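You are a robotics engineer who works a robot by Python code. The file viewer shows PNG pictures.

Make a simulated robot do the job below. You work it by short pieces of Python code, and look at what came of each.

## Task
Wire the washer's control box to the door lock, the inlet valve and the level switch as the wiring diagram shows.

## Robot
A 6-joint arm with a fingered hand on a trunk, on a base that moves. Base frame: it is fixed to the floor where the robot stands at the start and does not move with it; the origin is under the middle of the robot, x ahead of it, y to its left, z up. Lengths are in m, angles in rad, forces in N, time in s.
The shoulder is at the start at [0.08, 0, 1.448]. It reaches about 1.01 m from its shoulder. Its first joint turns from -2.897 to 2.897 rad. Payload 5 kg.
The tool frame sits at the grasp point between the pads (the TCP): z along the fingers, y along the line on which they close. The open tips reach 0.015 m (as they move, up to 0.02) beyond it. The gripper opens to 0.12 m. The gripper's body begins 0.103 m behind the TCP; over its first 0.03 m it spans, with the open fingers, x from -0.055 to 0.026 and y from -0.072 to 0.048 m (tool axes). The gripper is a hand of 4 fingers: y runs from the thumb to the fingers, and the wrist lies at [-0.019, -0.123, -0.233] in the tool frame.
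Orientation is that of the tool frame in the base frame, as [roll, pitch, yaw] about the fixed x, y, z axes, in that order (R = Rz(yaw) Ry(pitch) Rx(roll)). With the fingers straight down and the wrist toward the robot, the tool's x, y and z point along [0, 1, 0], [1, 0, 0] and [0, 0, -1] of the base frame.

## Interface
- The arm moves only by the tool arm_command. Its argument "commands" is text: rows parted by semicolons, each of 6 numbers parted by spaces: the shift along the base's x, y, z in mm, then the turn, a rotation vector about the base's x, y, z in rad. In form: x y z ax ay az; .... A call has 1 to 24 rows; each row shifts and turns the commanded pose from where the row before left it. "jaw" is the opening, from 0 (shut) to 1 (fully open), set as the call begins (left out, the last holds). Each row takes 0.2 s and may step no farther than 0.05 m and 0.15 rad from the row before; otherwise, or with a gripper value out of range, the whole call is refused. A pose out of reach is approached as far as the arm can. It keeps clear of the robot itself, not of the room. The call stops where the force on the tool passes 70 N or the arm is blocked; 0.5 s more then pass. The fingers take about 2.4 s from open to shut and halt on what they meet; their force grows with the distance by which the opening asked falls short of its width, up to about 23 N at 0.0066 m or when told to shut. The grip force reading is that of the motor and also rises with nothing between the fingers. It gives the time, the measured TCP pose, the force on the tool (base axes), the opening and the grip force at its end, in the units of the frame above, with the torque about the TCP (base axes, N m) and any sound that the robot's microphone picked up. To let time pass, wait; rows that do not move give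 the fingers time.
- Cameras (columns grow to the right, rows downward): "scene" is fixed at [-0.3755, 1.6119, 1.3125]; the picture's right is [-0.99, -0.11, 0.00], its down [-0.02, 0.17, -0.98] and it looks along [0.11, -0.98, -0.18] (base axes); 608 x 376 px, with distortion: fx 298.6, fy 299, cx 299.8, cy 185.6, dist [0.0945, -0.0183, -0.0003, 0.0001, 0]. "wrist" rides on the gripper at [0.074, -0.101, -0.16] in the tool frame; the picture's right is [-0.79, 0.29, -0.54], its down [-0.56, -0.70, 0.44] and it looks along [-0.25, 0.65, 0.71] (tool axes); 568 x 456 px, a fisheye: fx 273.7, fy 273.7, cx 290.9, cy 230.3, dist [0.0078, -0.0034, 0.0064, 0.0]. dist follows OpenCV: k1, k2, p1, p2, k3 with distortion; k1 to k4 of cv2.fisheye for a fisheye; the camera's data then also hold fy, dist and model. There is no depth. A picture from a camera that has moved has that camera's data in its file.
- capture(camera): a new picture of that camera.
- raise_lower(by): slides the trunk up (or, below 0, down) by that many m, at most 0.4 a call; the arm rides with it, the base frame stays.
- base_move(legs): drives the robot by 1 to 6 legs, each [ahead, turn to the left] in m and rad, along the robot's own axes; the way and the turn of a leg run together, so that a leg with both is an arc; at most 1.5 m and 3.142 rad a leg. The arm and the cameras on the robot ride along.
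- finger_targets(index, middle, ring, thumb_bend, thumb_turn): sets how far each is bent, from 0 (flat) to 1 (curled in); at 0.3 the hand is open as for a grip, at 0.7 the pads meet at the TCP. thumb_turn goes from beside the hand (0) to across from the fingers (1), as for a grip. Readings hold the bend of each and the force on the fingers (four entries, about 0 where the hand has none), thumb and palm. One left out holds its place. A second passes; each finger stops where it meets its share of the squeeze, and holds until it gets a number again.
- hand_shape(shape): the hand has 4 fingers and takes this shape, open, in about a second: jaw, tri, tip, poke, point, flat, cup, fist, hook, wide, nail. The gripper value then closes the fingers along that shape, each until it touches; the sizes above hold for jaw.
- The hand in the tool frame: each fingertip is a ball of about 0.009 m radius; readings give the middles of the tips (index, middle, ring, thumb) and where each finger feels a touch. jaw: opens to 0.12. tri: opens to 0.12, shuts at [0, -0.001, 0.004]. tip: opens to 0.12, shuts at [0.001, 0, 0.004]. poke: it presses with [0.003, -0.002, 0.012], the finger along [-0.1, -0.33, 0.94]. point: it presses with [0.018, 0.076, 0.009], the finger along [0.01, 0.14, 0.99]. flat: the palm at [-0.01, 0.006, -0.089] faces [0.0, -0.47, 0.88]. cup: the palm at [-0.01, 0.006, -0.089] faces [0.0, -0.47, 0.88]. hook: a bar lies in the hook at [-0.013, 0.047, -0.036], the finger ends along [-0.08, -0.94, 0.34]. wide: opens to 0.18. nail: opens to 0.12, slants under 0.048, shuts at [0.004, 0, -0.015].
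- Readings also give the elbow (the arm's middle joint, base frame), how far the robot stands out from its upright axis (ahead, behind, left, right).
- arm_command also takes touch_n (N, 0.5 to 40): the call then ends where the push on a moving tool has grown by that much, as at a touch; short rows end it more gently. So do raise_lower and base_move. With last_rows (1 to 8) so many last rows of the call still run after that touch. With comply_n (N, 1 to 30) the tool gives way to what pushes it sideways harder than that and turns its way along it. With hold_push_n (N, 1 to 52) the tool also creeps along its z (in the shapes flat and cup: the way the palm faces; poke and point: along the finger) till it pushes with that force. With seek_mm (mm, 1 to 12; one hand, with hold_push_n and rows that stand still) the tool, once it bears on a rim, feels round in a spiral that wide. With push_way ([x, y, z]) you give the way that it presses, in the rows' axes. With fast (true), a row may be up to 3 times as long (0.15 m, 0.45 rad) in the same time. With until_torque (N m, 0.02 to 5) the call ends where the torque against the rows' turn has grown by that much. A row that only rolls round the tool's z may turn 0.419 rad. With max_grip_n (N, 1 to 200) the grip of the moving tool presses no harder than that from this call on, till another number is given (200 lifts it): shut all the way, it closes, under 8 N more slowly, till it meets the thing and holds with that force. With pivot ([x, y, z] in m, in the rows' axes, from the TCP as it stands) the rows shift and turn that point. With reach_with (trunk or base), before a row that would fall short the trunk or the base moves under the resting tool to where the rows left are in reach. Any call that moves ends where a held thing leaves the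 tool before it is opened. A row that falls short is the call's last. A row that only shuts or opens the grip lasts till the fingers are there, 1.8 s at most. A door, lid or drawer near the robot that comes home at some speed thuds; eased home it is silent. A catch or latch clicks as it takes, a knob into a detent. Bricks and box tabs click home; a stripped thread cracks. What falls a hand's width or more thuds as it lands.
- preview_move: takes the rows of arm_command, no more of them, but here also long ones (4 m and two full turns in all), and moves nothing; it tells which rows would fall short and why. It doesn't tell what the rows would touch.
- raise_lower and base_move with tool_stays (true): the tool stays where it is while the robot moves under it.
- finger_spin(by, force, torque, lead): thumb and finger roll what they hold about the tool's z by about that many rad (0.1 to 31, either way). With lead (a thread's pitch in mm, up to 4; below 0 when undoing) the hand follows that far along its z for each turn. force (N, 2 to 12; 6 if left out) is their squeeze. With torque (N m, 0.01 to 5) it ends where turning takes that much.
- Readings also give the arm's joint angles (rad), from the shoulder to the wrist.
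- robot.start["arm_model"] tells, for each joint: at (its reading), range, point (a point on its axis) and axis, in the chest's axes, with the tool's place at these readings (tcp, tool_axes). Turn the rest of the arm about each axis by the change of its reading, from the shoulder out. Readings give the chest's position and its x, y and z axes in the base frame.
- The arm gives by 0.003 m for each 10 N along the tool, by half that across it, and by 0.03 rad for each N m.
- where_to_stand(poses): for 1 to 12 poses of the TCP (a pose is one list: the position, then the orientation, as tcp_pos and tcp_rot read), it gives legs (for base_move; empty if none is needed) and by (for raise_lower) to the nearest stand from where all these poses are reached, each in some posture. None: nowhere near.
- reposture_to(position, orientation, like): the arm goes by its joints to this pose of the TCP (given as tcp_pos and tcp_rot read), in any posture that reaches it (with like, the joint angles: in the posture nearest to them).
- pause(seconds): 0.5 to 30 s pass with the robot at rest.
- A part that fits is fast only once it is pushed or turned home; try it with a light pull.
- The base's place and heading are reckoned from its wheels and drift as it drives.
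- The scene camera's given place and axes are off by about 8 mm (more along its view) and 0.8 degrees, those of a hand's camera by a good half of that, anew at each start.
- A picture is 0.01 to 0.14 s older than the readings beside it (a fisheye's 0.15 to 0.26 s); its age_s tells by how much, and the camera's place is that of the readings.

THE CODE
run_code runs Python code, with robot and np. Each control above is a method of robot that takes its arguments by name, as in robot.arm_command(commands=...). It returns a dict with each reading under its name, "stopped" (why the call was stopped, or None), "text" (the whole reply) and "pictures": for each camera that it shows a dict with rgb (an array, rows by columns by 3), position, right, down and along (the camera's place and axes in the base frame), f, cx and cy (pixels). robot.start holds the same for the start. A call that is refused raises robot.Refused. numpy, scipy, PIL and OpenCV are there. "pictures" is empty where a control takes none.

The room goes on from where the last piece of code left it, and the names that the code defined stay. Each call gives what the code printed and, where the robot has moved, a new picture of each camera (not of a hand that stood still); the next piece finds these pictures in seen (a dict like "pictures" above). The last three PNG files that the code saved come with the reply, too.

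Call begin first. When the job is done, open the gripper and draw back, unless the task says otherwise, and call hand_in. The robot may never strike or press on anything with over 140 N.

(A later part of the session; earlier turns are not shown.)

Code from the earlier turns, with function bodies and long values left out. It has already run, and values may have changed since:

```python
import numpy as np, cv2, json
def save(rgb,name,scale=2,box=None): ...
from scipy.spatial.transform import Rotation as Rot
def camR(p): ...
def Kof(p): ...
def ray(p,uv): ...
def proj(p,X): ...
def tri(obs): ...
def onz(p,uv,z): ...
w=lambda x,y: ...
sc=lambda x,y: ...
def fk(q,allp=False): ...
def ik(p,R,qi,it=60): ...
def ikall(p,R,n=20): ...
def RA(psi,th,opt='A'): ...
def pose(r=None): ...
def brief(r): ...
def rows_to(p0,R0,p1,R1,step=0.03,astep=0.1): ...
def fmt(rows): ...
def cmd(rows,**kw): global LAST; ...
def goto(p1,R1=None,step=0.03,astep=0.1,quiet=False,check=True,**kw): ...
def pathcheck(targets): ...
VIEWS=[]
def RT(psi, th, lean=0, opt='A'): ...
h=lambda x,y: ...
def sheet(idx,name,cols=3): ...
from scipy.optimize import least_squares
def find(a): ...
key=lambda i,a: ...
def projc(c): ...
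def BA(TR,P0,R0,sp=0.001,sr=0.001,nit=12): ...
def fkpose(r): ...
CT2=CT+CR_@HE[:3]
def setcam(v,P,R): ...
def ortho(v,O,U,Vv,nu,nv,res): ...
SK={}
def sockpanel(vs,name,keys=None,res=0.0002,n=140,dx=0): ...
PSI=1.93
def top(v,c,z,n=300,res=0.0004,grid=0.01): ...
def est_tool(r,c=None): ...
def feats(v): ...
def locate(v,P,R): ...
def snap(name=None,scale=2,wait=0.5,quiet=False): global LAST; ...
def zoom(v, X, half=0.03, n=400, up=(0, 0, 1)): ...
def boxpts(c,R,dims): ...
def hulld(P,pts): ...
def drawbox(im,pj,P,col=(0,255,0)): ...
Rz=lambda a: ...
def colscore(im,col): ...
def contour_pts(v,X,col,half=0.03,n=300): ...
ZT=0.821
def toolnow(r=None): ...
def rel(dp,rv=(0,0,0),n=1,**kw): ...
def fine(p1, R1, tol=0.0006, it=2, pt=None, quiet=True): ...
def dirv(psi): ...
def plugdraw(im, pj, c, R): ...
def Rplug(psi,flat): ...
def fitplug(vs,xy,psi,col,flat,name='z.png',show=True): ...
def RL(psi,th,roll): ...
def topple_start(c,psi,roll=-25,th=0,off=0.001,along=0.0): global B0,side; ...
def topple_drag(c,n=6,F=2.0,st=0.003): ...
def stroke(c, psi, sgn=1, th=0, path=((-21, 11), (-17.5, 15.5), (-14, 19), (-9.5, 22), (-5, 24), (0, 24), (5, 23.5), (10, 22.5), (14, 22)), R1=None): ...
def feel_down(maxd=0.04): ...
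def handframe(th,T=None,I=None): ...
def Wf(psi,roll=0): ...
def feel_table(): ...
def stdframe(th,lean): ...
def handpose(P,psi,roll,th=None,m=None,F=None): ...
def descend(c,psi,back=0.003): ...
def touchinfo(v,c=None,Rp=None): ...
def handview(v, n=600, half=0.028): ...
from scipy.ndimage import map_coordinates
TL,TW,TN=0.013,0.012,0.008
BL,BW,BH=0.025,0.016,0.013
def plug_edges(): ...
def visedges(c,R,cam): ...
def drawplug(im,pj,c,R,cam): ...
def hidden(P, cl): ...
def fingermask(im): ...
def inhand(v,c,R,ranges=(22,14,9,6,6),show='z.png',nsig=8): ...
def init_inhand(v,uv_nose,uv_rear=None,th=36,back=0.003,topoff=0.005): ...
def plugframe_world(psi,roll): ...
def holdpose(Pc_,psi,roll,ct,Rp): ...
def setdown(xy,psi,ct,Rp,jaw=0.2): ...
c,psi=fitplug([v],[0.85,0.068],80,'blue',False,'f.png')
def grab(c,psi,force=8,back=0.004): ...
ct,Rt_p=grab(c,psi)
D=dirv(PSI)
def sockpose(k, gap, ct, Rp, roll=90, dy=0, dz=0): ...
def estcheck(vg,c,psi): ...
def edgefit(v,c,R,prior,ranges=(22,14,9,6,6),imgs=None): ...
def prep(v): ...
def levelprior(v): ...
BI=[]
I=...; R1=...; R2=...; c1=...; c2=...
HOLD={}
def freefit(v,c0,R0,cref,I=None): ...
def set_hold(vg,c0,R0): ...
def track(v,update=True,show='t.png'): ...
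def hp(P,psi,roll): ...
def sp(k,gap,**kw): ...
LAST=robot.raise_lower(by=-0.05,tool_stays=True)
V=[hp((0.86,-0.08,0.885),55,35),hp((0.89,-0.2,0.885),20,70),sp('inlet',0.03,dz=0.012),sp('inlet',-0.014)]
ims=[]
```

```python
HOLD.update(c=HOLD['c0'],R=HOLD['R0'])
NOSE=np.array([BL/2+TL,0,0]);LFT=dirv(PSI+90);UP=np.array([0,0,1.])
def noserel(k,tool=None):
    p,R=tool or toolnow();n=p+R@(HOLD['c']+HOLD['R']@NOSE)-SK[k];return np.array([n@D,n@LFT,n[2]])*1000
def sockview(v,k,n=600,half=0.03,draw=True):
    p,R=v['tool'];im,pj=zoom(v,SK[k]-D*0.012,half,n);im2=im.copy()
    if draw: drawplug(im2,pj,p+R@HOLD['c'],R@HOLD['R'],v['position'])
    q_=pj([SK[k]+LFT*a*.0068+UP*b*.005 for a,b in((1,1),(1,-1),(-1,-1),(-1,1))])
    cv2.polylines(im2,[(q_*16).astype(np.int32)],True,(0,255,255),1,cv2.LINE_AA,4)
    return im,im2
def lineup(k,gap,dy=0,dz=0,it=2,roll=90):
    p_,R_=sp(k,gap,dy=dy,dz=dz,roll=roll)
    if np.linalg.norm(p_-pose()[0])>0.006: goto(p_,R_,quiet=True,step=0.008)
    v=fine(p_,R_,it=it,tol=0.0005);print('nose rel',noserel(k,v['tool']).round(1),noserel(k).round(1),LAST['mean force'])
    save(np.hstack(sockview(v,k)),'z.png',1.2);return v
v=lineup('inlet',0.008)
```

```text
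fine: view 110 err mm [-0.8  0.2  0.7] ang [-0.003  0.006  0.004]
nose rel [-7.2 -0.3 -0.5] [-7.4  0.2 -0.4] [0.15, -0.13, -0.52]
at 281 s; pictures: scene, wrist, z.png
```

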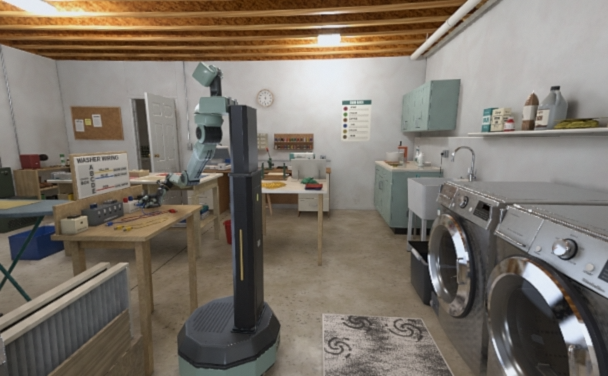

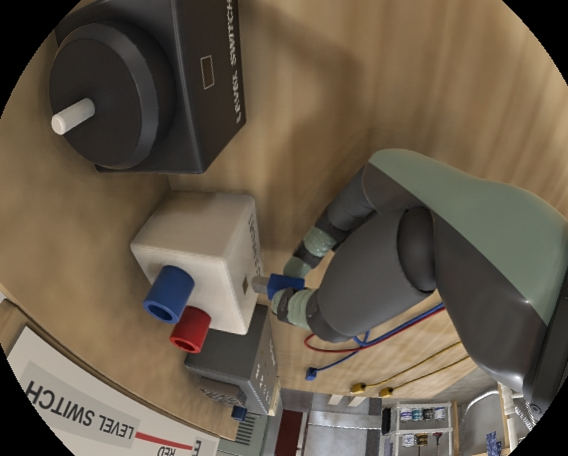

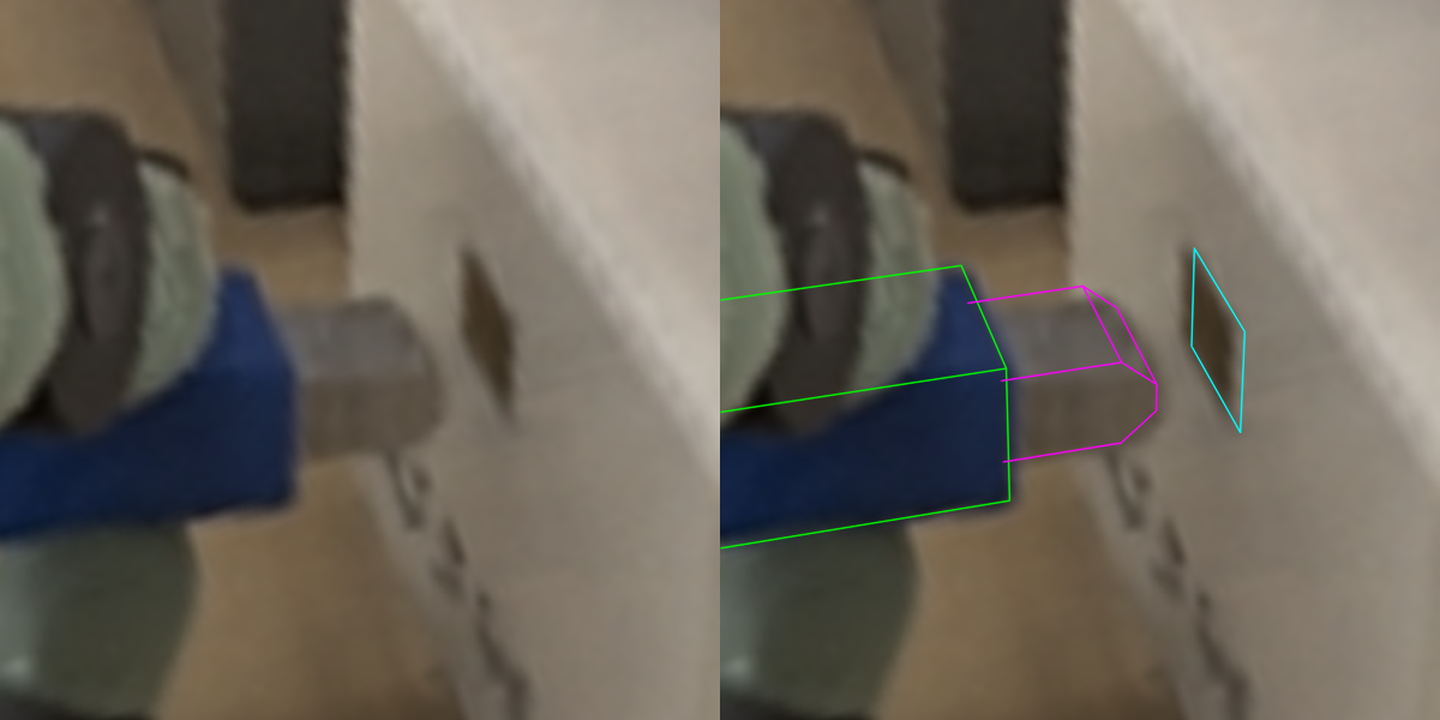

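```python
def Fm(r): 
    f=np.array(r.get('mean force',r['force']));return np.array([f@D,f@LFT,f[2]])
def push(k,dist,st=0.0015,fmax=2.5,lat=(0,0)):
    global LAST
    n=int(round(dist/st))
    for i in range(n):
        r=cmd([np.r_[D*st*1000+LFT*lat[0]+UP*lat[1],0,0,0]]+[np.zeros(6)]*3)
        snd=[l for l in r['text'].split('\n') if any(w_ in l for w_ in('sound','click','heard','thud'))]
        print(noserel(k).round(1),'F',Fm(r).round(1),'tips',r['fingertips'][0],r['fingertips'][3],r['finger forces'][0],snd,r['stopped'])
        if -Fm(r)[0]>fmax or r['stopped']: break
    v=snap(quiet=True);save(np.hstack(sockview(v,k)),'z.png',1.2);return v
rel(UP*0.0007)
v=push('inlet',0.018)
```

```text
[-6.3 -0.6  1. ] F [-0.1 -0.  -0. ] tips [0.0013, 0.0147, 0.0052] [-0.0005, -0.0131, 0.0031] 6.1 [] None
[-5.6  1.3  0.7] F [ 0.5  0.2 -0.4] tips [0.0013, 0.0147, 0.0052] [-0.0005, -0.0131, 0.0031] 5.9 [] None
[-3.3  0.4  1.1] F [0.2 0.2 0. ] tips [0.0013, 0.0147, 0.0052] [-0.0005, -0.0131, 0.0031] 6.0 [] None
[-1.7  0.3  0.5] F [ 0.2  0.3 -0. ] tips [0.0013, 0.0147, 0.0052] [-0.0005, -0.0131, 0.0031] 5.9 [] None
[-0.1 -0.   1. ] F [ 0.2  0.1 -0.3] tips [0.0013, 0.0147, 0.0052] [-0.0005, -0.0131, 0.0031] 6.0 [] None
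[0.2 0.6 1.3] F [-0.7 -0.3  0.4] tips [0.0013, 0.0147, 0.0052] [-0.0005, -0.0131, 0.0031] 5.8 [] None
[1.5 1.  0.6] F [-2.5 -0.6  0.5] tips [0.0013, 0.0147, 0.0052] [-0.0005, -0.0131, 0.0031] 6.1 [] None
[1.7 0.2 0.1] F [-3.2 -0.6  0.4] tips [0.0013, 0.0147, 0.0052] [-0.0005, -0.0131, 0.0031] 6.1 [] None
at 289 s; pictures: scene, wrist, z.png
```

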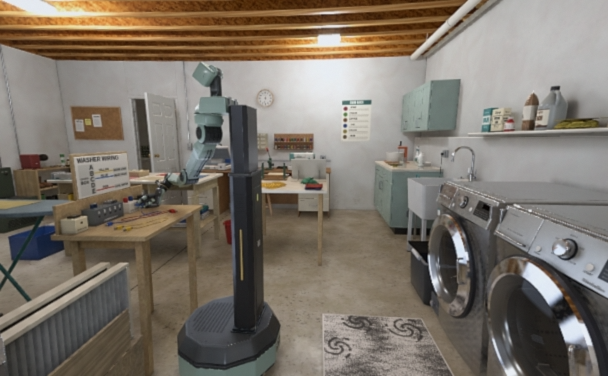

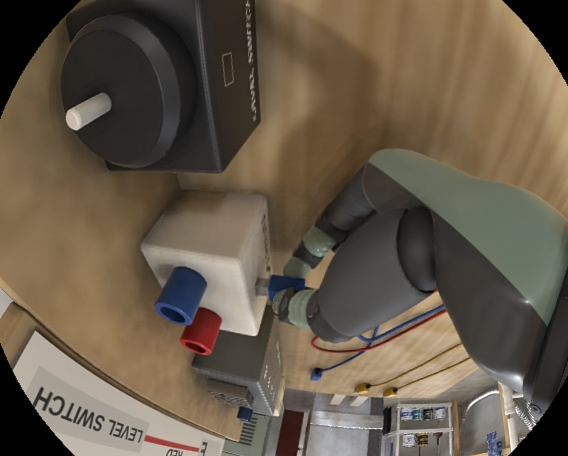

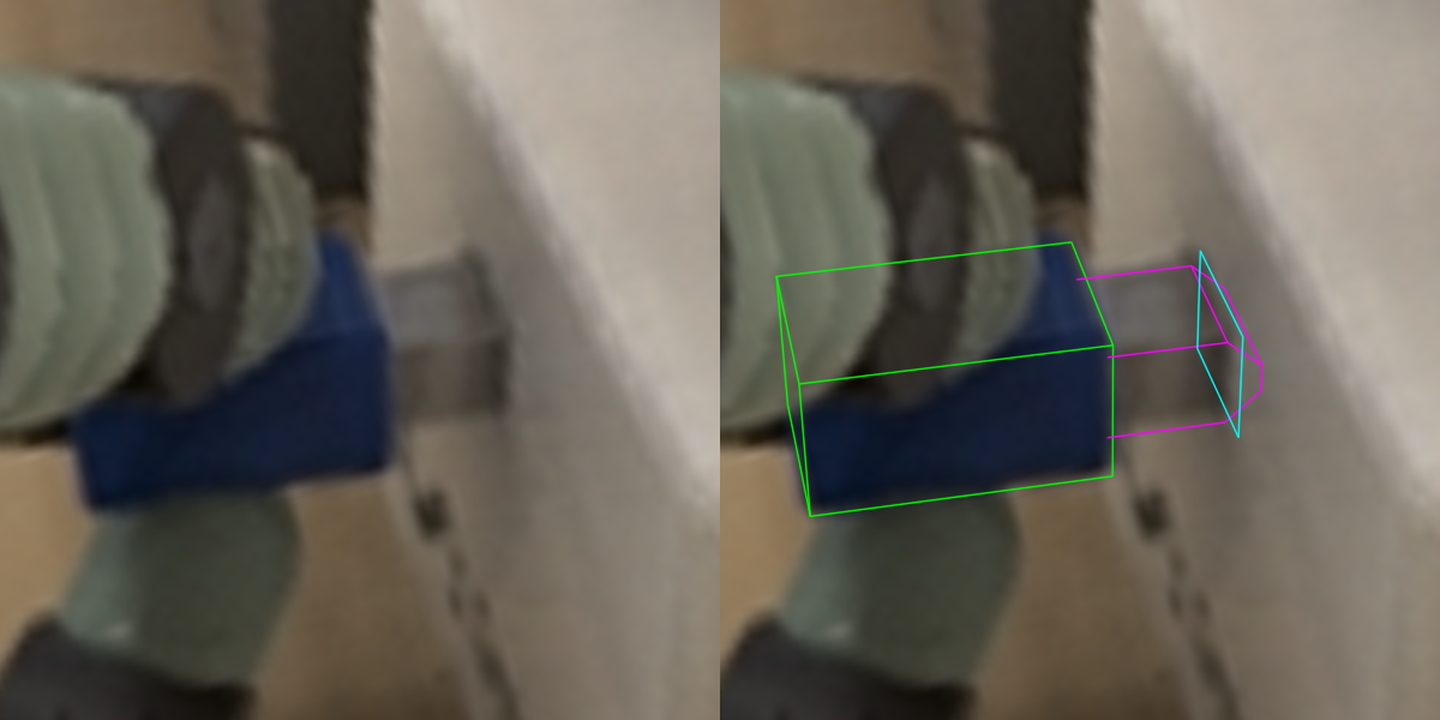

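```python
def push2(k,n,st=0.001,fmax=6,gain=0.0005):
    f=Fm(LAST)
    for i in range(n):
        lat=np.clip(np.where(np.abs(f[1:])>0.25,f[1:],0)*gain,-0.0006,0.0006)
        a=st if -f[0]<fmax else 0
        r=cmd([np.r_[(D*a+LFT*lat[0]+UP*lat[1])*1000,0,0,0]]+[np.zeros(6)]*3);f=Fm(r)
        snd=[l for l in r['text'].split('\n') if any(w_ in l for w_ in('sound','click','heard','thud'))]
        print(noserel(k).round(1),'F',f.round(1),'tips',r['fingertips'][0],r['fingertips'][3],r['finger forces'][0],snd,r['stopped'])
        if r['stopped'] or snd or abs(r['fingertips'][3][0]-r['fingertips'][0][0])>0.016: break
    v=snap(quiet=True);save(np.hstack(sockview(v,k)),'z.png',1.2);return v
v=push2('inlet',8,fmax=5.5)
```

```text
[ 3.  -0.9  0.4] F [-4.7 -0.9  0.9] tips [0.0013, 0.0147, 0.0052] [-0.0005, -0.0131, 0.0031] 6.2 [] None
[ 4.8 -0.3  1. ] F [-3.8 -0.6  0.5] tips [0.0013, 0.0147, 0.0052] [-0.0005, -0.0131, 0.0031] 6.4 [] None
[ 5.5 -0.9  1.1] F [-3.6 -0.5  0.8] tips [0.0013, 0.0147, 0.0052] [-0.0005, -0.0131, 0.0031] 6.3 [] None
[ 6.8 -0.8  1.2] F [-5.  -0.6 -0.2] tips [0.0013, 0.0147, 0.0052] [-0.0005, -0.0131, 0.0031] 6.6 [] None
[ 7.2 -1.7  2.1] F [-6.  -0.7 -0.4] tips [0.0013, 0.0147, 0.0052] [-0.0005, -0.0131, 0.0031] 7.0 [] None
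[ 7.8 -1.8  2.2] F [-6.4 -1.1  0. ] tips [0.0013, 0.0147, 0.0052] [-0.0005, -0.0131, 0.0031] 6.7 [] None
[ 7.9 -1.7  2.3] F [-5.5 -1.2  0.7] tips [0.0013, 0.0147, 0.0052] [-0.0005, -0.0131, 0.0031] 6.5 [] None
[ 7.3 -1.7  1.4] F [-4.5  0.4 -0.5] tips [0.0013, 0.0147, 0.0052] [-0.0005, -0.0131, 0.0031] 6.8 [] None
at 296 s; pictures: scene, wrist, z.png
```

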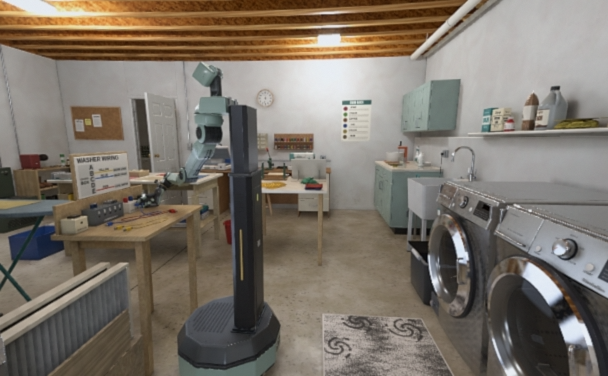

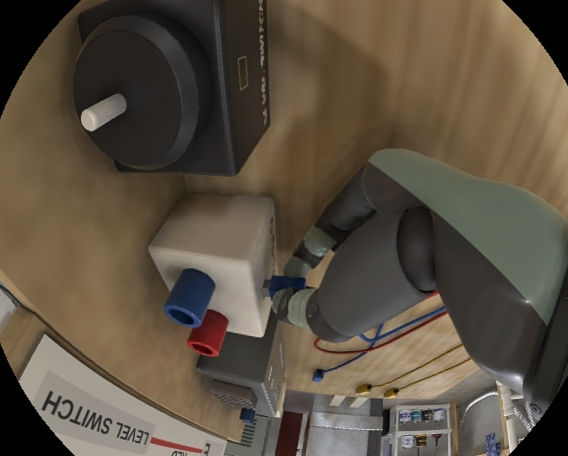

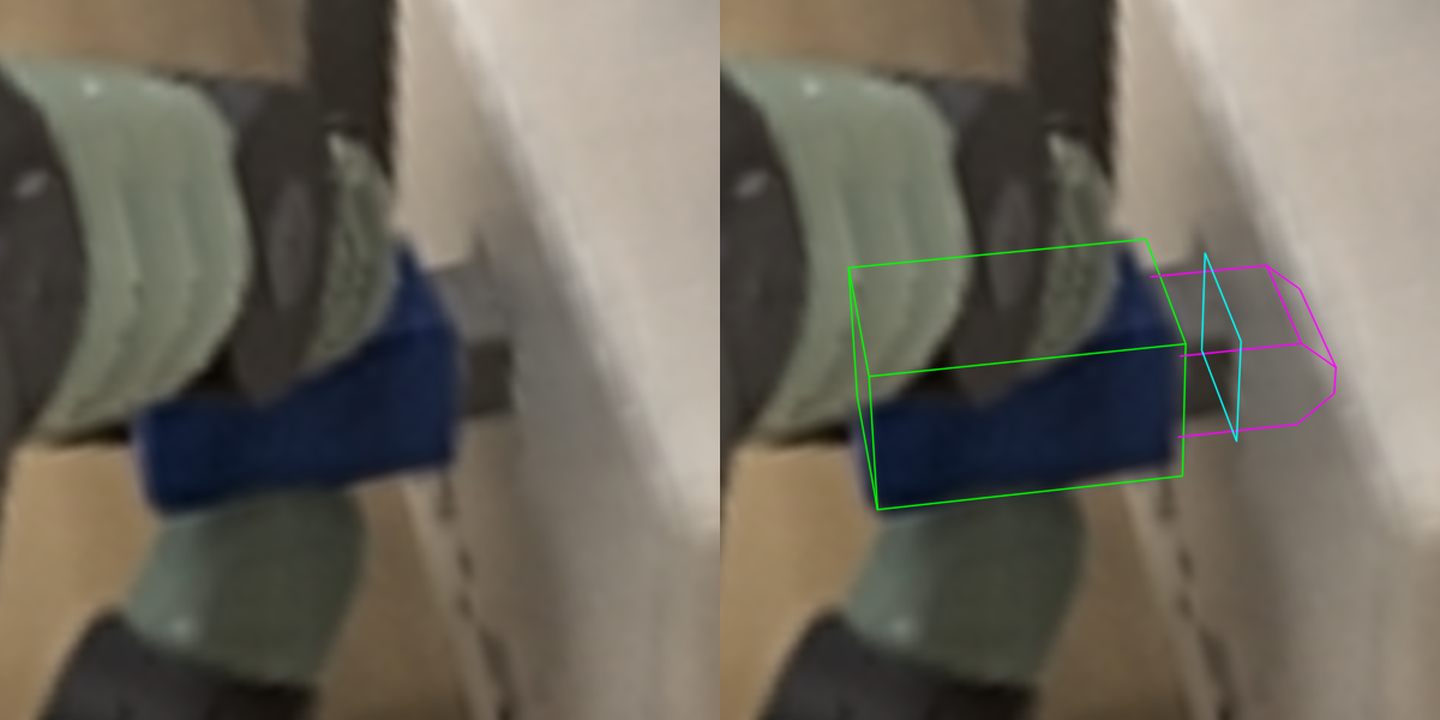

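```python
r=cmd([np.zeros(6)]*4,jaw=0.0,max_grip_n=12);print(Fm(r),r['fingertips'][0],r['fingertips'][3],r['finger forces'])
v=push2('inlet',9,fmax=10,gain=0.0003)
print(LAST['text'])
```

```text
[-4.4943  0.5417 -0.36  ] [0.0013, 0.0146, 0.0041] [-0.0005, -0.0131, 0.0031] [10.0, 0.0, 0.0, 0.0, 9.9, 0.0]
[ 8.3 -1.8  2. ] F [-5.8  0.6  0.6] tips [0.0013, 0.0146, 0.0041] [-0.0005, -0.0131, 0.0031] 9.7 [] None
[ 8.1 -2.1  1.5] F [-7.2  0.8  0.2] tips [0.0013, 0.0146, 0.0041] [-0.0005, -0.0131, 0.0031] 10.1 [] None
[ 8.5 -2.2  1.8] F [-8.7 -0.1 -0.4] tips [0.0013, 0.0146, 0.0041] [-0.0004, -0.0128, 0.0025] 10.7 [] None
[ 9.9 -2.3  0.1] F [-10.5   0.2   0.9] tips [0.0013, 0.0146, 0.0041] [-0.0016, -0.0124, 0.0018] 10.4 [] None
[10.2 -2.3  0.4] F [-9.9 -0.1  0.1] tips [0.0013, 0.0146, 0.0041] [0.0001, -0.0131, 0.0019] 10.8 [] None
[10.2 -2.5  0.8] F [-9.7  0.2  0.4] tips [0.0013, 0.0146, 0.0041] [-0.0004, -0.0133, 0.003] 10.8 [] None
[10.5 -1.7  1.4] F [-10.5   0.2   0.4] tips [0.0017, 0.0136, 0.005] [-0.0004, -0.0133, 0.003] 10.7 [] None
[11.4 -1.9  2. ] F [-11.6   0.5  -0. ] tips [0.0017, 0.0136, 0.005] [-0.0004, -0.0133, 0.003] 10.9 [] None
[11.3 -1.8  1.9] F [-10.4   0.3   1.4] tips [0.0012, 0.0133, 0.0035] [-0.0004, -0.0133, 0.003] 10.3 [] None
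time: 305.8
tcp_pos: [0.9513, -0.2581, 0.8722]
tcp_rot: [-1.706, 0.063, -0.588]
force: [-11.0, -0.5, 0.7]
mean force: [-10.4, -0.05, 0.82]
ft_torque: [0.03, -0.01, 0.02]
finger_gap: 0.0121
grasp_force: 11.8
shape: tip
bend: [0.66, 1.0, 1.0, 0.67, 1.0]
finger forces: [10.4, 0.1, 0.1, 0.0, 11.1, 0.0]
fingertips: [[0.0012, 0.0133, 0.0035], [-0.0117, -0.002, -0.0702], [-0.0329, -0.0052, -0.0768], [-0.0004, -0.0133, 0.003]]
touch: [[0.002, 0.008, 0.0039], -, -, [0.0001, -0.0062, 0.0041]]
joint angles: [0.707, 0.81, 0.0, 0.695, 0.777, -1.653, 1.485]
elbow: [0.572, -0.2133, 1.0867]
trunk travel left (down, up): [-0.616, 0.224]
robot x, y, heading: [0.2487, -0.0005, -0.004]
stands out: [0.725, 0.296, 0.338, 0.495]
chest position: [0.2454, -0.0008, 1.3386]
chest axes: [[1.0, -0.0018, 0.0012], [0.0018, 1.0, 0.0001], [-0.0012, -0.0001, 1.0]]
at 306 s; pictures: scene, wrist, z.png
```

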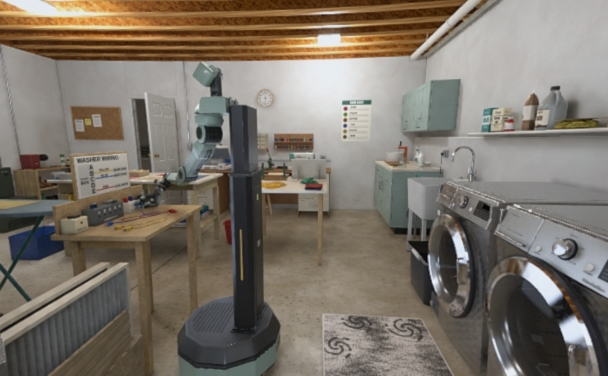

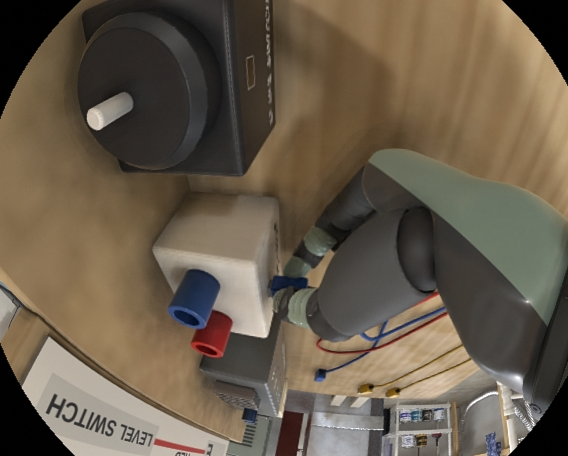

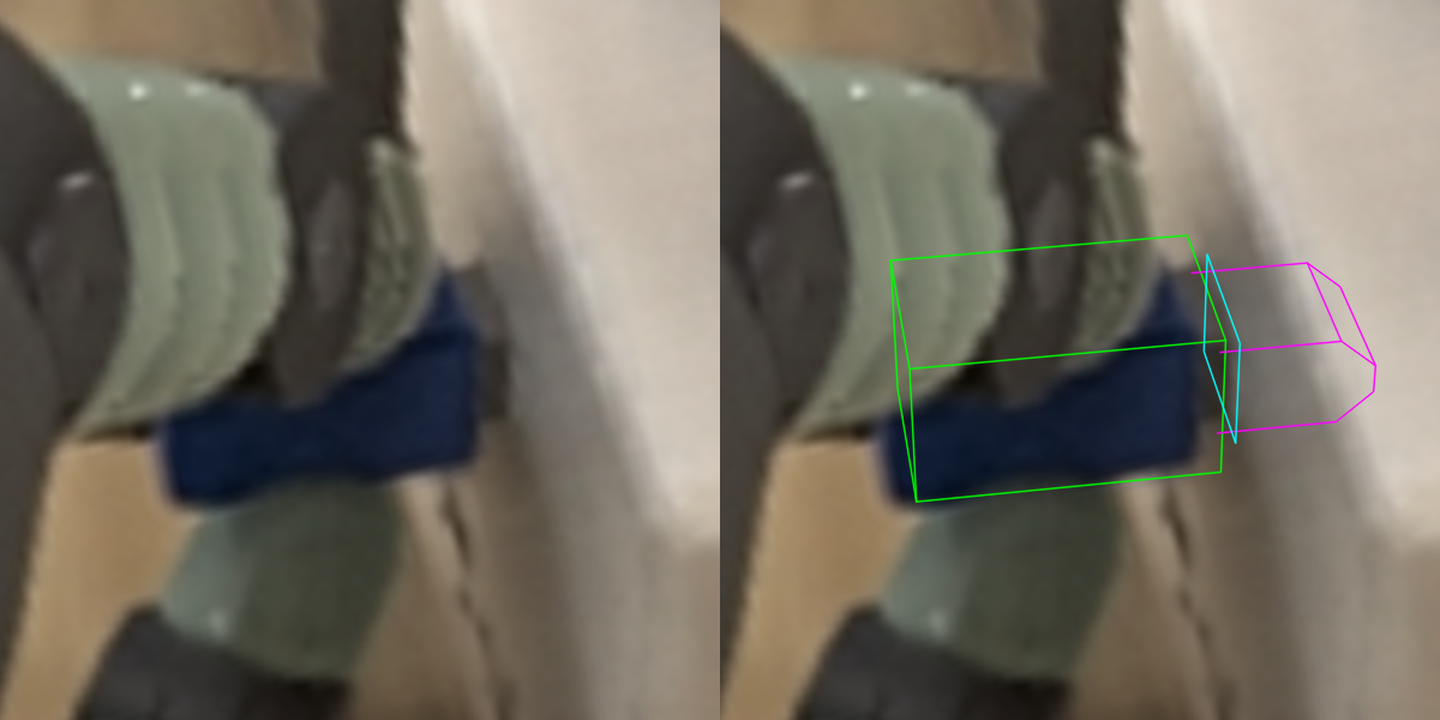

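```python
def push2(k,n,st=0.001,fmax=6,gain=0.0003,aim=0.2,stop=True):
    f=Fm(LAST)
    for i in range(n):
        e=f[1:]-np.array([aim*f[0],0])
        lat=np.clip(np.where(np.abs(e)>0.3,e,0)*gain,-0.0006,0.0006)
        a=st if -f[0]<fmax else 0
        r=cmd([np.r_[(D*a+LFT*lat[0]+UP*lat[1])*1000,0,0,0]]+[np.zeros(6)]*3);f=Fm(r)
        snd=[l for l in r['text'].split('\n') if any(w_ in l for w_ in('sound','click','heard','thud'))]
        print(noserel(k).round(1),'F',f.round(1),'tips',r['fingertips'][0],r['fingertips'][3],r['finger forces'][0],snd,r['stopped'])
        if r['stopped'] or (snd and stop) or abs(r['fingertips'][3][0]-r['fingertips'][0][0])>0.013: break
    v=snap(quiet=True);save(np.hstack(sockview(v,k)),'z.png',1.2);return v
r=cmd([np.zeros(6)]*4,jaw=0.0,max_grip_n=17);print(Fm(r),r['fingertips'][0],r['fingertips'][3],r['finger forces'])
v=push2('inlet',4,fmax=0)
v=push2('inlet',6,fmax=15)
```

```text
[-10.0696   0.4794   0.49  ] [0.0012, 0.0133, 0.0035] [-0.0004, -0.0133, 0.003] [14.7, 0.0, 0.0, 0.1, 15.6, 0.0]
[11.3 -1.7  1.9] F [-10.    0.8   0.8] tips [0.0012, 0.0133, 0.0035] [-0.0004, -0.0133, 0.003] 14.7 [] None
[11.7 -1.3  2.1] F [-11.3  -0.9  -0.4] tips [0.0012, 0.0133, 0.0035] [-0.0004, -0.0133, 0.003] 15.6 [] None
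[11.5 -1.9  2.1] F [-11.5  -0.9  -0. ] tips [0.0012, 0.0133, 0.0035] [-0.0004, -0.0133, 0.003] 15.5 [] None
[11.5 -1.8  2.1] F [-11.3  -1.1  -0.3] tips [0.0012, 0.0133, 0.0035] [-0.0004, -0.0133, 0.003] 15.5 [] None
[12.  -1.4  2. ] F [-13.1  -1.1  -0.5] tips [0.0012, 0.0133, 0.0035] [-0.0004, -0.0133, 0.003] 15.8 [] None
[12.3 -0.8  1.7] F [-14.1  -2.4   0.6] tips [0.0012, 0.0133, 0.0035] [-0.0004, -0.0133, 0.003] 15.8 [] None
[12.5 -0.9  1.6] F [-15.7  -1.3   0.1] tips [0.0012, 0.0133, 0.0035] [-0.0004, -0.0133, 0.003] 15.9 [] None
[13.9 -0.2  2.6] F [-11.3  -2.7   0.7] tips [0.0012, 0.0133, 0.0035] [0.0004, -0.0136, 0.0029] 16.1 ['heard: snap'] None
at 315 s; pictures: scene, wrist, z.png
```

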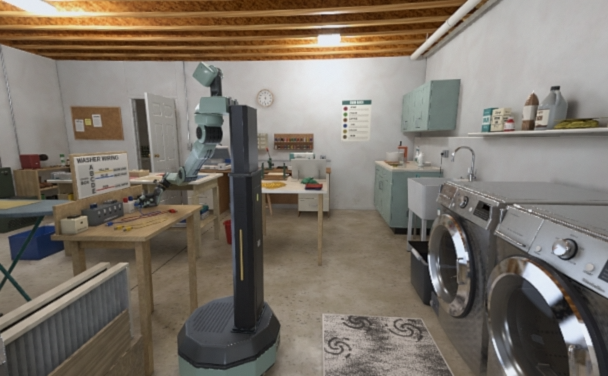

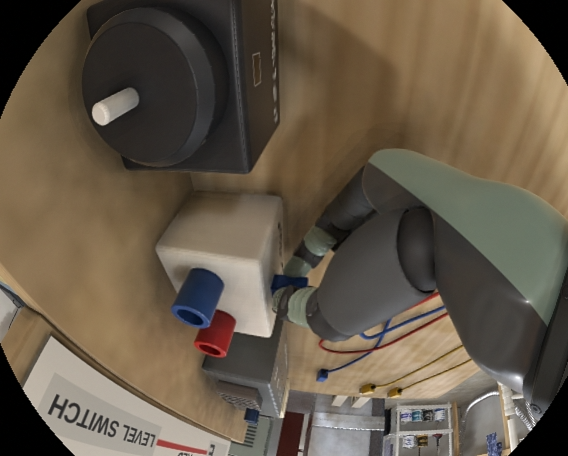

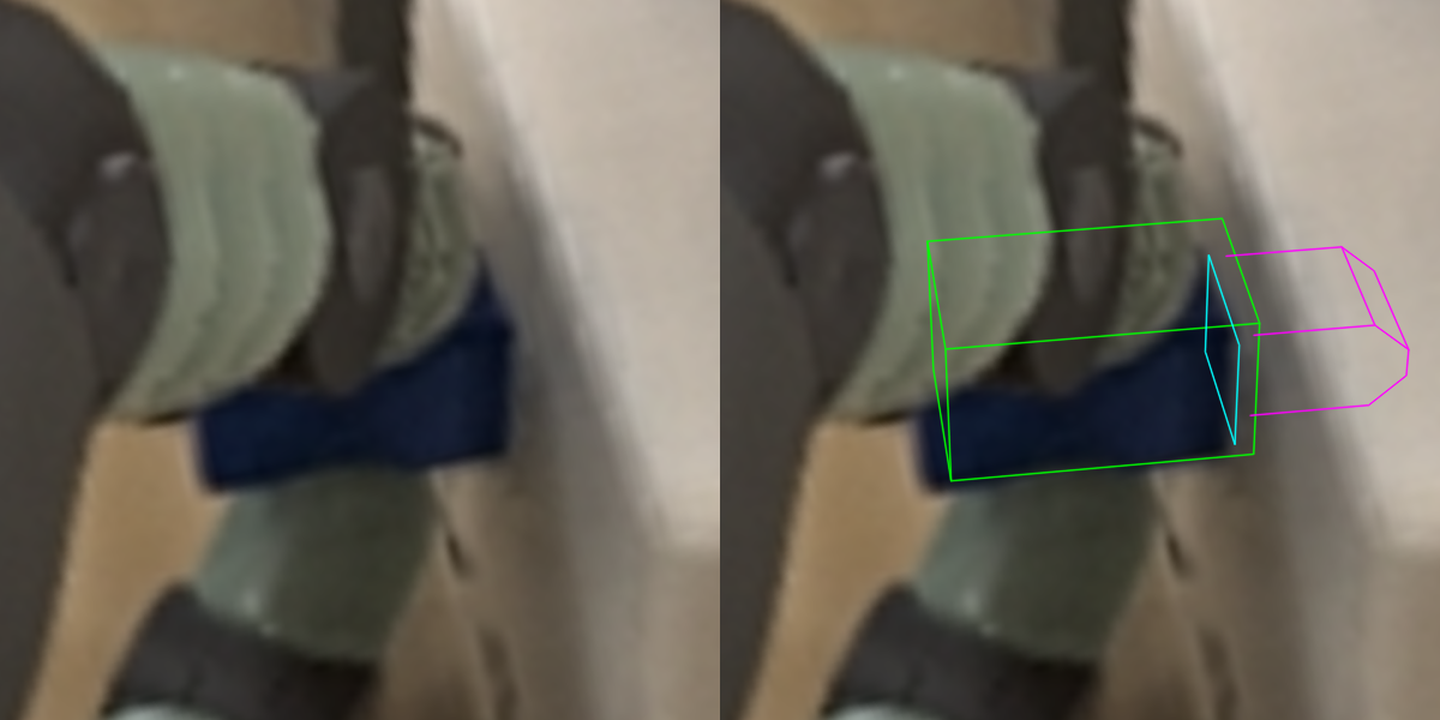

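```python
def settle(k,target,n=8,tol=0.8):
    f=Fm(LAST)
    for i in range(n):
        e=f-np.array([target,0,0])
        if np.abs(e).max()<tol: break
        d=np.clip(e*np.array([0.0004,0.0002,0.0002]),-0.002,0.002)
        r=cmd([np.r_[(D*d[0]+LFT*d[1]+UP*d[2])*1000,0,0,0]]+[np.zeros(6)]*3);f=Fm(r)
        snd=[l for l in r['text'].split('\n') if 'heard' in l]
        print('  ',noserel(k).round(1),'F',f.round(1),snd,r['stopped'])
def finish(k):
    cmd([np.zeros(6)]*2,jaw=0.0,max_grip_n=12)
    settle(k,0);settle(k,3.0,n=5)
    v=snap(quiet=True);a=sockview(v,k,draw=False)[1]
    settle(k,-1.0,n=4)
    r=cmd([np.zeros(6)]*3,jaw=0.18);print('open',r['finger_gap'],r['finger forces'],Fm(r).round(1))
    v=snap(quiet=True);b=sockview(v,k,draw=False)[1];save(np.hstack([a,b]),'z.png',1.1)
    r=rel(-LFT*0.030-D*0.014+UP*0.002,n=10,touch_n=3);print(r['stopped'],r['finger forces'],Fm(r).round(1))
    return snap('w')
v=finish('inlet')
```

```text
[13.8  0.2  3. ] F [-7.7 -2.2 -0.3] [] None
   [13.1 -0.5  1.7] F [-3.5 -1.6  0.5] [] None
   [12.6 -0.9  1.8] F [-0.8 -0.5 -0.3] [] None
   [12.9 -0.3  1.3] F [ 2.1 -0.8 -0. ] [] None
   [12.8 -0.2  1.3] F [ 3.1 -0.4  0.6] [] None
   [13.4  0.1  1.1] F [ 1.3  0.  -0.7] [] None
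   [13.6  0.2  0.9] F [-1.7 -0.3  0. ] [] None
open 0.0233 [0.0, 0.0, 0.0, 0.1, 0.0, 0.0] [-0.6 -0.3  0. ]
None [0.0, 0.1, 0.1, 0.1, 0.0, 0.0] [ 0.7  0.4 -0.1]
view 118 tool [ 0.9419 -0.2855  0.8738] (25, 0.86, array([ 0. , -0.1, -0.7, -0.5,  0.2, -0.5]))
at 328 s; pictures: scene, wrist, z.png, w.png
```

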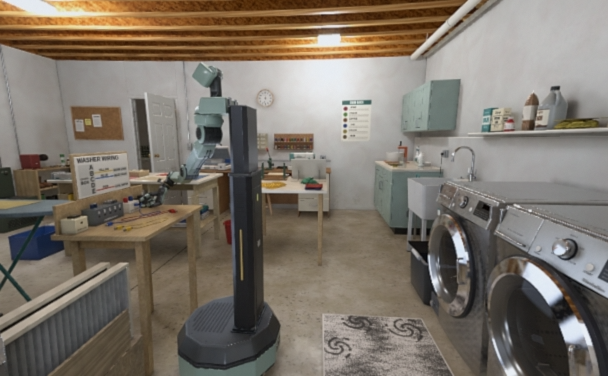

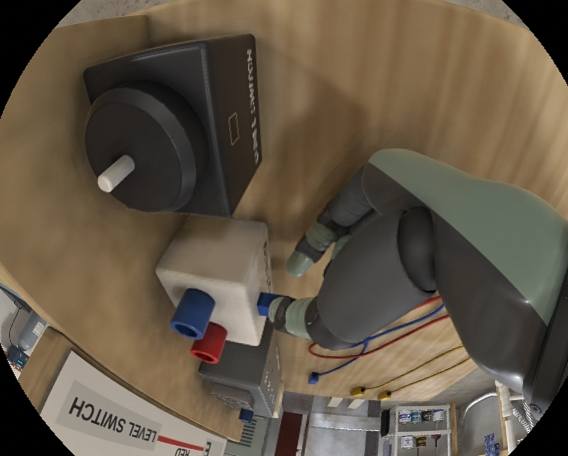

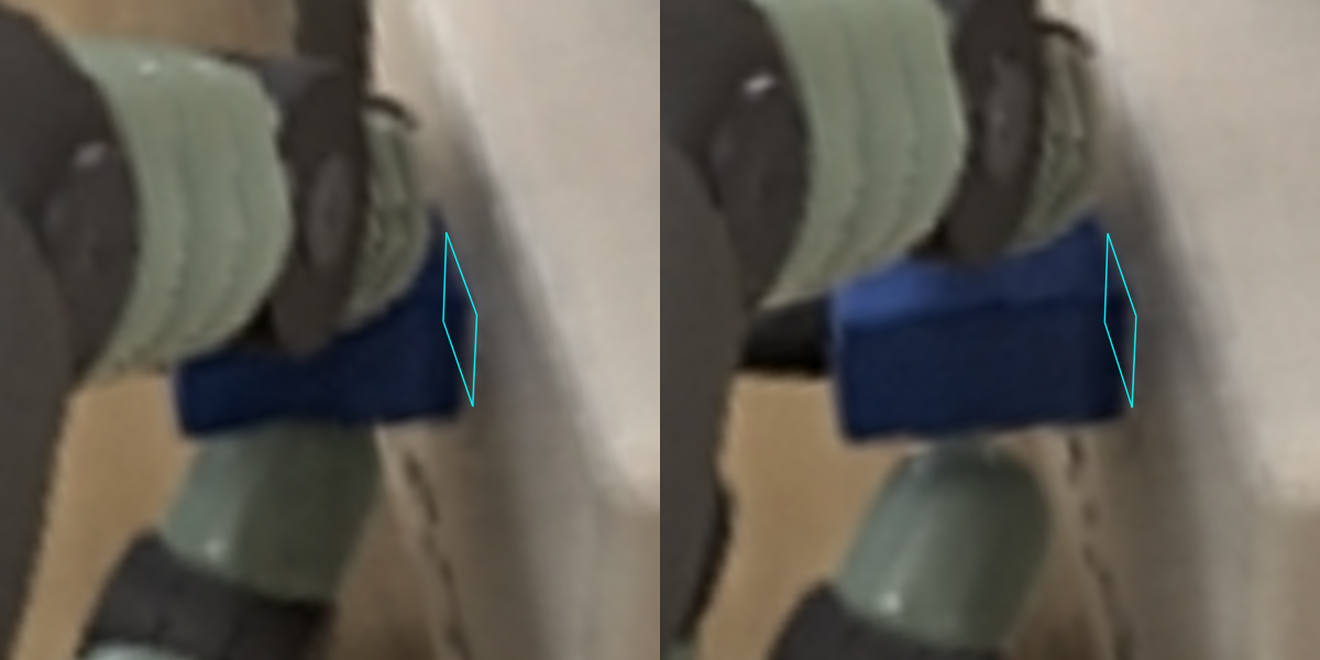

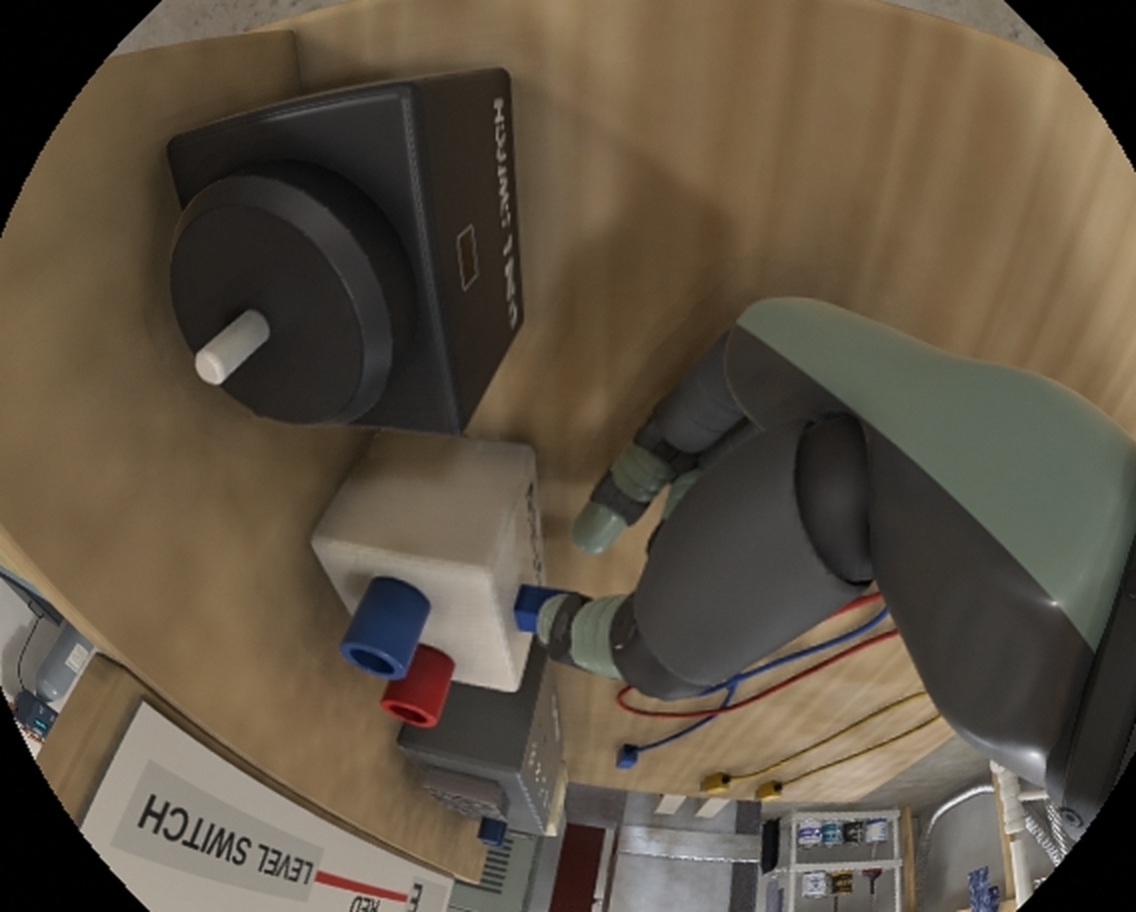

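```python
r=rel(-LFT*0.02-D*0.04+UP*0.04,n=8,touch_n=4);print(r['stopped'])
LAST=robot.raise_lower(by=0.08);print(LAST['chest position'],LAST['tcp_pos'])
V=[((0.85,-0.27,0.99),RL(30,30,40)),((0.82,-0.25,1.00),RT(60,0,0))]
pathcheck(V)
```

```text
None
[0.2462, -0.0015, 1.4138] [0.9022, -0.3082, 0.9936]
  to [ 0.85 -0.27  0.99] q [ 0.7   0.53  1.55  0.4  -1.9   0.84] worst 0.0 min|q5| 1.86 elbow [ 0.51 -0.16  1.08]
  to [ 0.82 -0.25  1.  ] q [ 0.49  0.28  2.02 -0.02 -1.66  0.02] worst 0.0 min|q5| 1.66 elbow [ 0.46 -0.07  1.03]
at 332 s; pictures: scene, wrist
```

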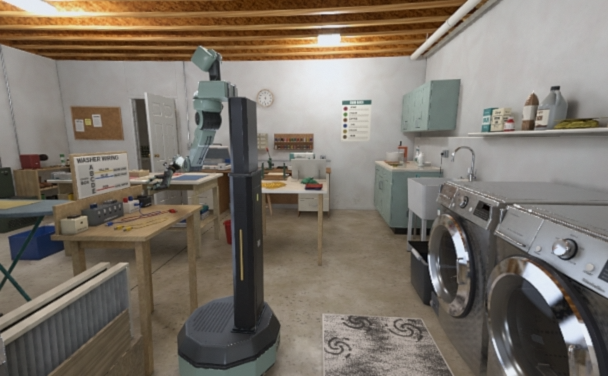

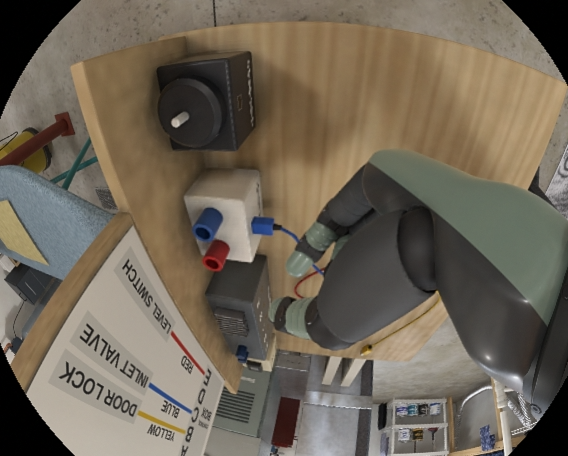

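```python
V=[((0.85,-0.27,0.99),RL(30,30,40)),((0.84,-0.26,1.02),RA(75,0))]
pathcheck(V)
for p_,R_ in V: goto(p_,R_,quiet=True)
v=snap()
def tablemap(v,name='tb.png',scale=1.6):
    im=ortho(v,[0.80,-0.12,0.823],[0,-1,0],[-1,0,0],800,440,0.001).copy()
    for y in np.arange(-0.5,0.3,0.1):
        u=int(round(399.5-(y+0.12)*1000));im[-6:,u]=(255,255,255);cv2.putText(im,'%.1f'%y,(u-10,430),0,.35,(255,255,255),1)
    for x in np.arange(0.6,1.01,0.1):
        u=int(round(219.5-(x-0.8)*1000));im[u,:6]=(255,255,255);cv2.putText(im,'%.1f'%x,(8,u+3),0,.35,(255,255,255),1)
    save(im,name,scale)
tablemap(v)
```

```text
to [ 0.85 -0.27  0.99] q [ 0.7   0.53  1.55  0.4  -1.9   0.84] worst 0.0 min|q5| 1.86 elbow [ 0.51 -0.16  1.08]
  to [ 0.84 -0.26  1.02] q [ 0.56  0.38  1.94  0.18 -1.69 -0.22] worst 0.0 min|q5| 1.69 elbow [ 0.48 -0.1   1.05]
view 119 tool [ 0.8416 -0.2599  1.0203] (194, 0.26, array([ 0.7, -0.2,  0.3, -1.3, -1.5,  0.7]))
at 339 s; pictures: scene, wrist, tb.png
```

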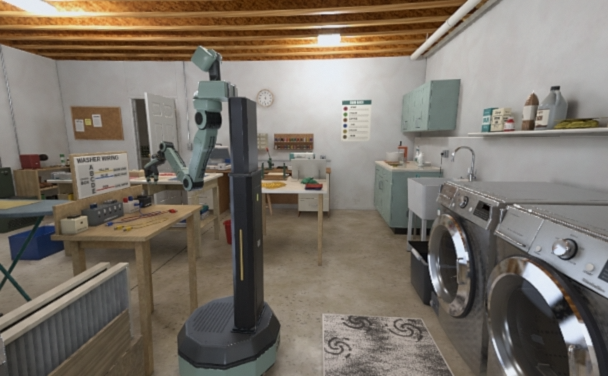

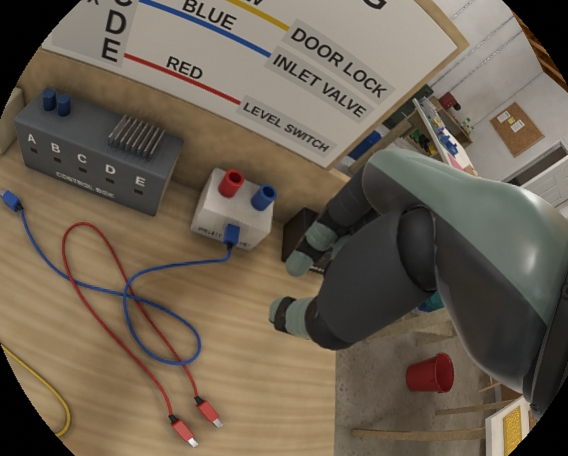

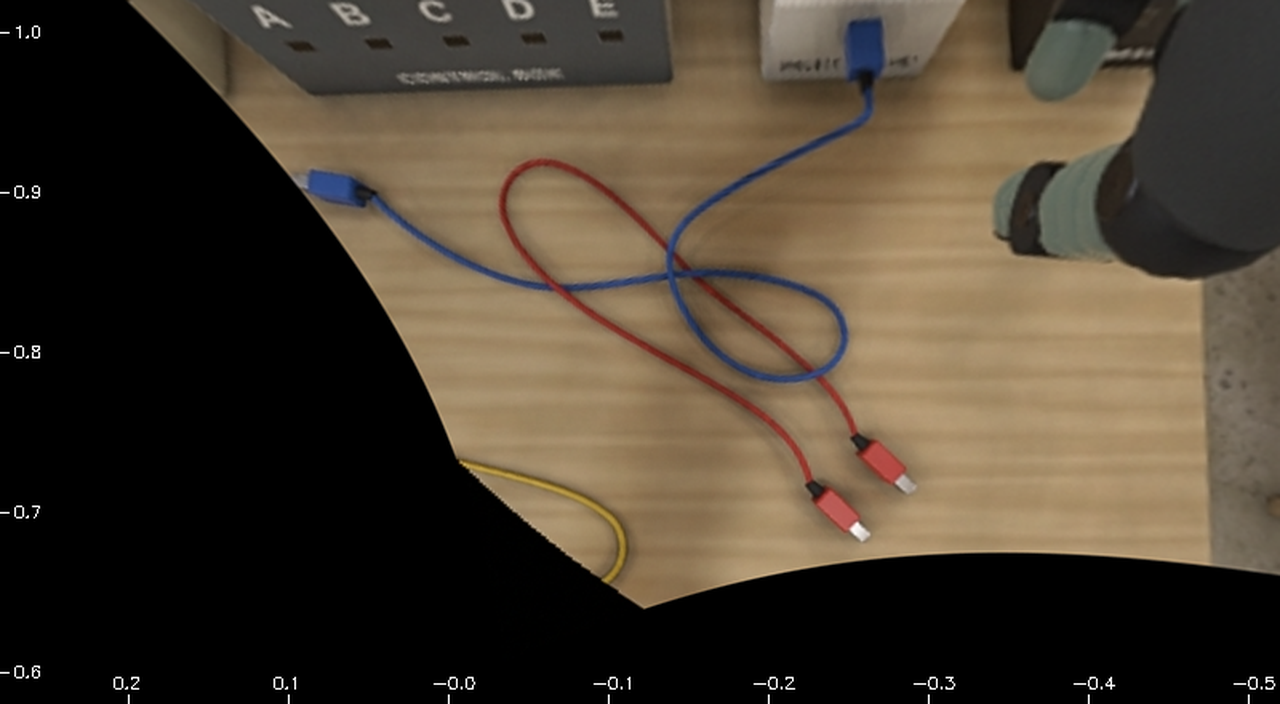

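```python
def look(xy,psi,col,back=0.05,hgt=0.07):
    p_,R_=handpose(np.r_[xy,ZT+hgt]-dirv(psi)*back,psi,0);goto(p_,R_,quiet=True)
    v=snap();return fitplug([v],xy,psi,col,False,'f.png')
def pick(c,psi,force=8,back=0.004):
    v=descend(c,psi,back)
    p,R=v['tool'];c1,R1,_,e=edgefit(v,R.T@(c-p),R.T@plugframe_world(psi,0),levelprior(v),imgs=prep(v))
    c=p+R@c1;psi=np.degrees(np.arctan2((R@R1)[1,0],(R@R1)[0,0]));print('close-up fit',c,psi,e)
    cmd([np.zeros(6)],jaw=0.14)
    rel([0,0,-0.0007]);v=feel_table()
    cmd([np.zeros(6)]*5,jaw=0.0,max_grip_n=force);v=snap(quiet=True);touchinfo(v)
    p,R=v['tool'];n=np.array(LAST['fingertips'][0])-LAST['fingertips'][3]
    set_hold(v,R.T@(c-p),R.T@plugframe_world(psi+3,0))
    rel([0,0,0.025],n=6);v=snap(quiet=True);track(v,update=False)
cmd([np.zeros(6)],jaw=0.2)
b2=np.array([0.8875,0.0653])
V=[((0.85,-0.1,0.97),RA(75,20)),handpose(np.r_[b2,ZT+0.07]-dirv(80)*0.05,80,0)]
pathcheck(V+[handpose(np.r_[b2,ZT+0.012],80,0),handpose((0.775,-0.045,0.85),70,0),handpose((0.775,-0.045,0.833),70,0)])
goto(*V[0],quiet=True)
c,psi=look(b2,80,'blue')
pick(c,psi)
```

```text
to [ 0.85 -0.1   0.97] q [ 0.4   0.18  1.99  0.36 -1.54  0.09] worst 0.0 min|q5| 1.54 elbow [ 0.43 -0.05  1.02]
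  to [0.8781 0.0133 0.8941] q [ 0.28  0.08  1.76  0.63 -1.14  0.04] worst 0.0 min|q5| 1.14 elbow [ 0.39 -0.02  1.01]
  to [0.8868 0.0625 0.8361] q [ 0.15  0.07  1.6   0.6  -0.94  0.04] worst 0.0001 min|q5| 0.94 elbow [ 0.39 -0.01  1.01]
  to [ 0.7738 -0.0476  0.8531] q [ 0.49 -0.18  1.91  0.68 -1.08 -0.07] worst 0.0 min|q5| 0.95 elbow [0.29 0.02 1.01]
  to [ 0.7738 -0.0476  0.8361] q [ 0.49 -0.18  1.86  0.7  -1.04 -0.1 ] worst 0.0 min|q5| 1.04 elbow [0.29 0.02 1.01]
view 120 tool [0.8785 0.013  0.8949] (156, 0.34, array([ 0.7,  0.2, -0.3,  0.3, -0.3,  1. ]))
plug blue upright [ 0.8998  0.0653 79.8715] res 1.21
fine: view 122 err mm [-0.5  0.4  0.1] ang [-0.004 -0.    -0.002]
fine: view 124 err mm [-0.5 -0.3 -0.3] ang [-0.004  0.    -0.002]
felt 5 [0.1, 0.1, 0.0, 0.0, 2.5, 0.0] [0.06, -0.62, 1.71] [None, None, None, [-0.007, -0.0238, 0.0149]] ball heights idx,thumb [15.1 12.1]
close-up fit [0.8994 0.0645 0.829 ] 81.89654528553301 1.7373931323946314
felt 0 [0.5, 0.1, 0.0, 0.0, 2.3, 0.0] [0.09, 0.0, 1.95] [[0.0019, 0.0079, 0.0037], None, None, [-0.0056, -0.0145, 0.0111]] ball heights idx,thumb [13.8 12.2]
gap 0.0149 gf 3.6 ff [2.1, 0.0, 0.0, 0.0, 3.7, 0.1] F [-0.09, 0.26, 2.02] tips [0.0017, 0.0154, 0.0054] [0.0013, -0.0152, 0.0035]
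   touch 0 [0.0023, 0.0083, 0.0035] height 14.4 ball 13.0
   touch 3 [-0.0023, -0.0103, 0.0085] height 6.4 ball 12.2
hold c [0.4 0.4 9.4] d [ 0.807 -0.082  0.585] n [0.026 0.994 0.103] grip at [-2.2 -1.8 -2.4] bias [ 4.2 -2.6  1.5] res 1.7 1.0
track: nose moved (plug axes) [ 0.3 -0.6  0.1] turn deg [-0.3  0.1 -1.3] res 1.3 134 tips [0.0018, 0.0148, 0.0041] [0.0008, -0.0137, 0.0032] ff 4.9
at 358 s; pictures: scene, wrist, z.png, i.png, t.png
```

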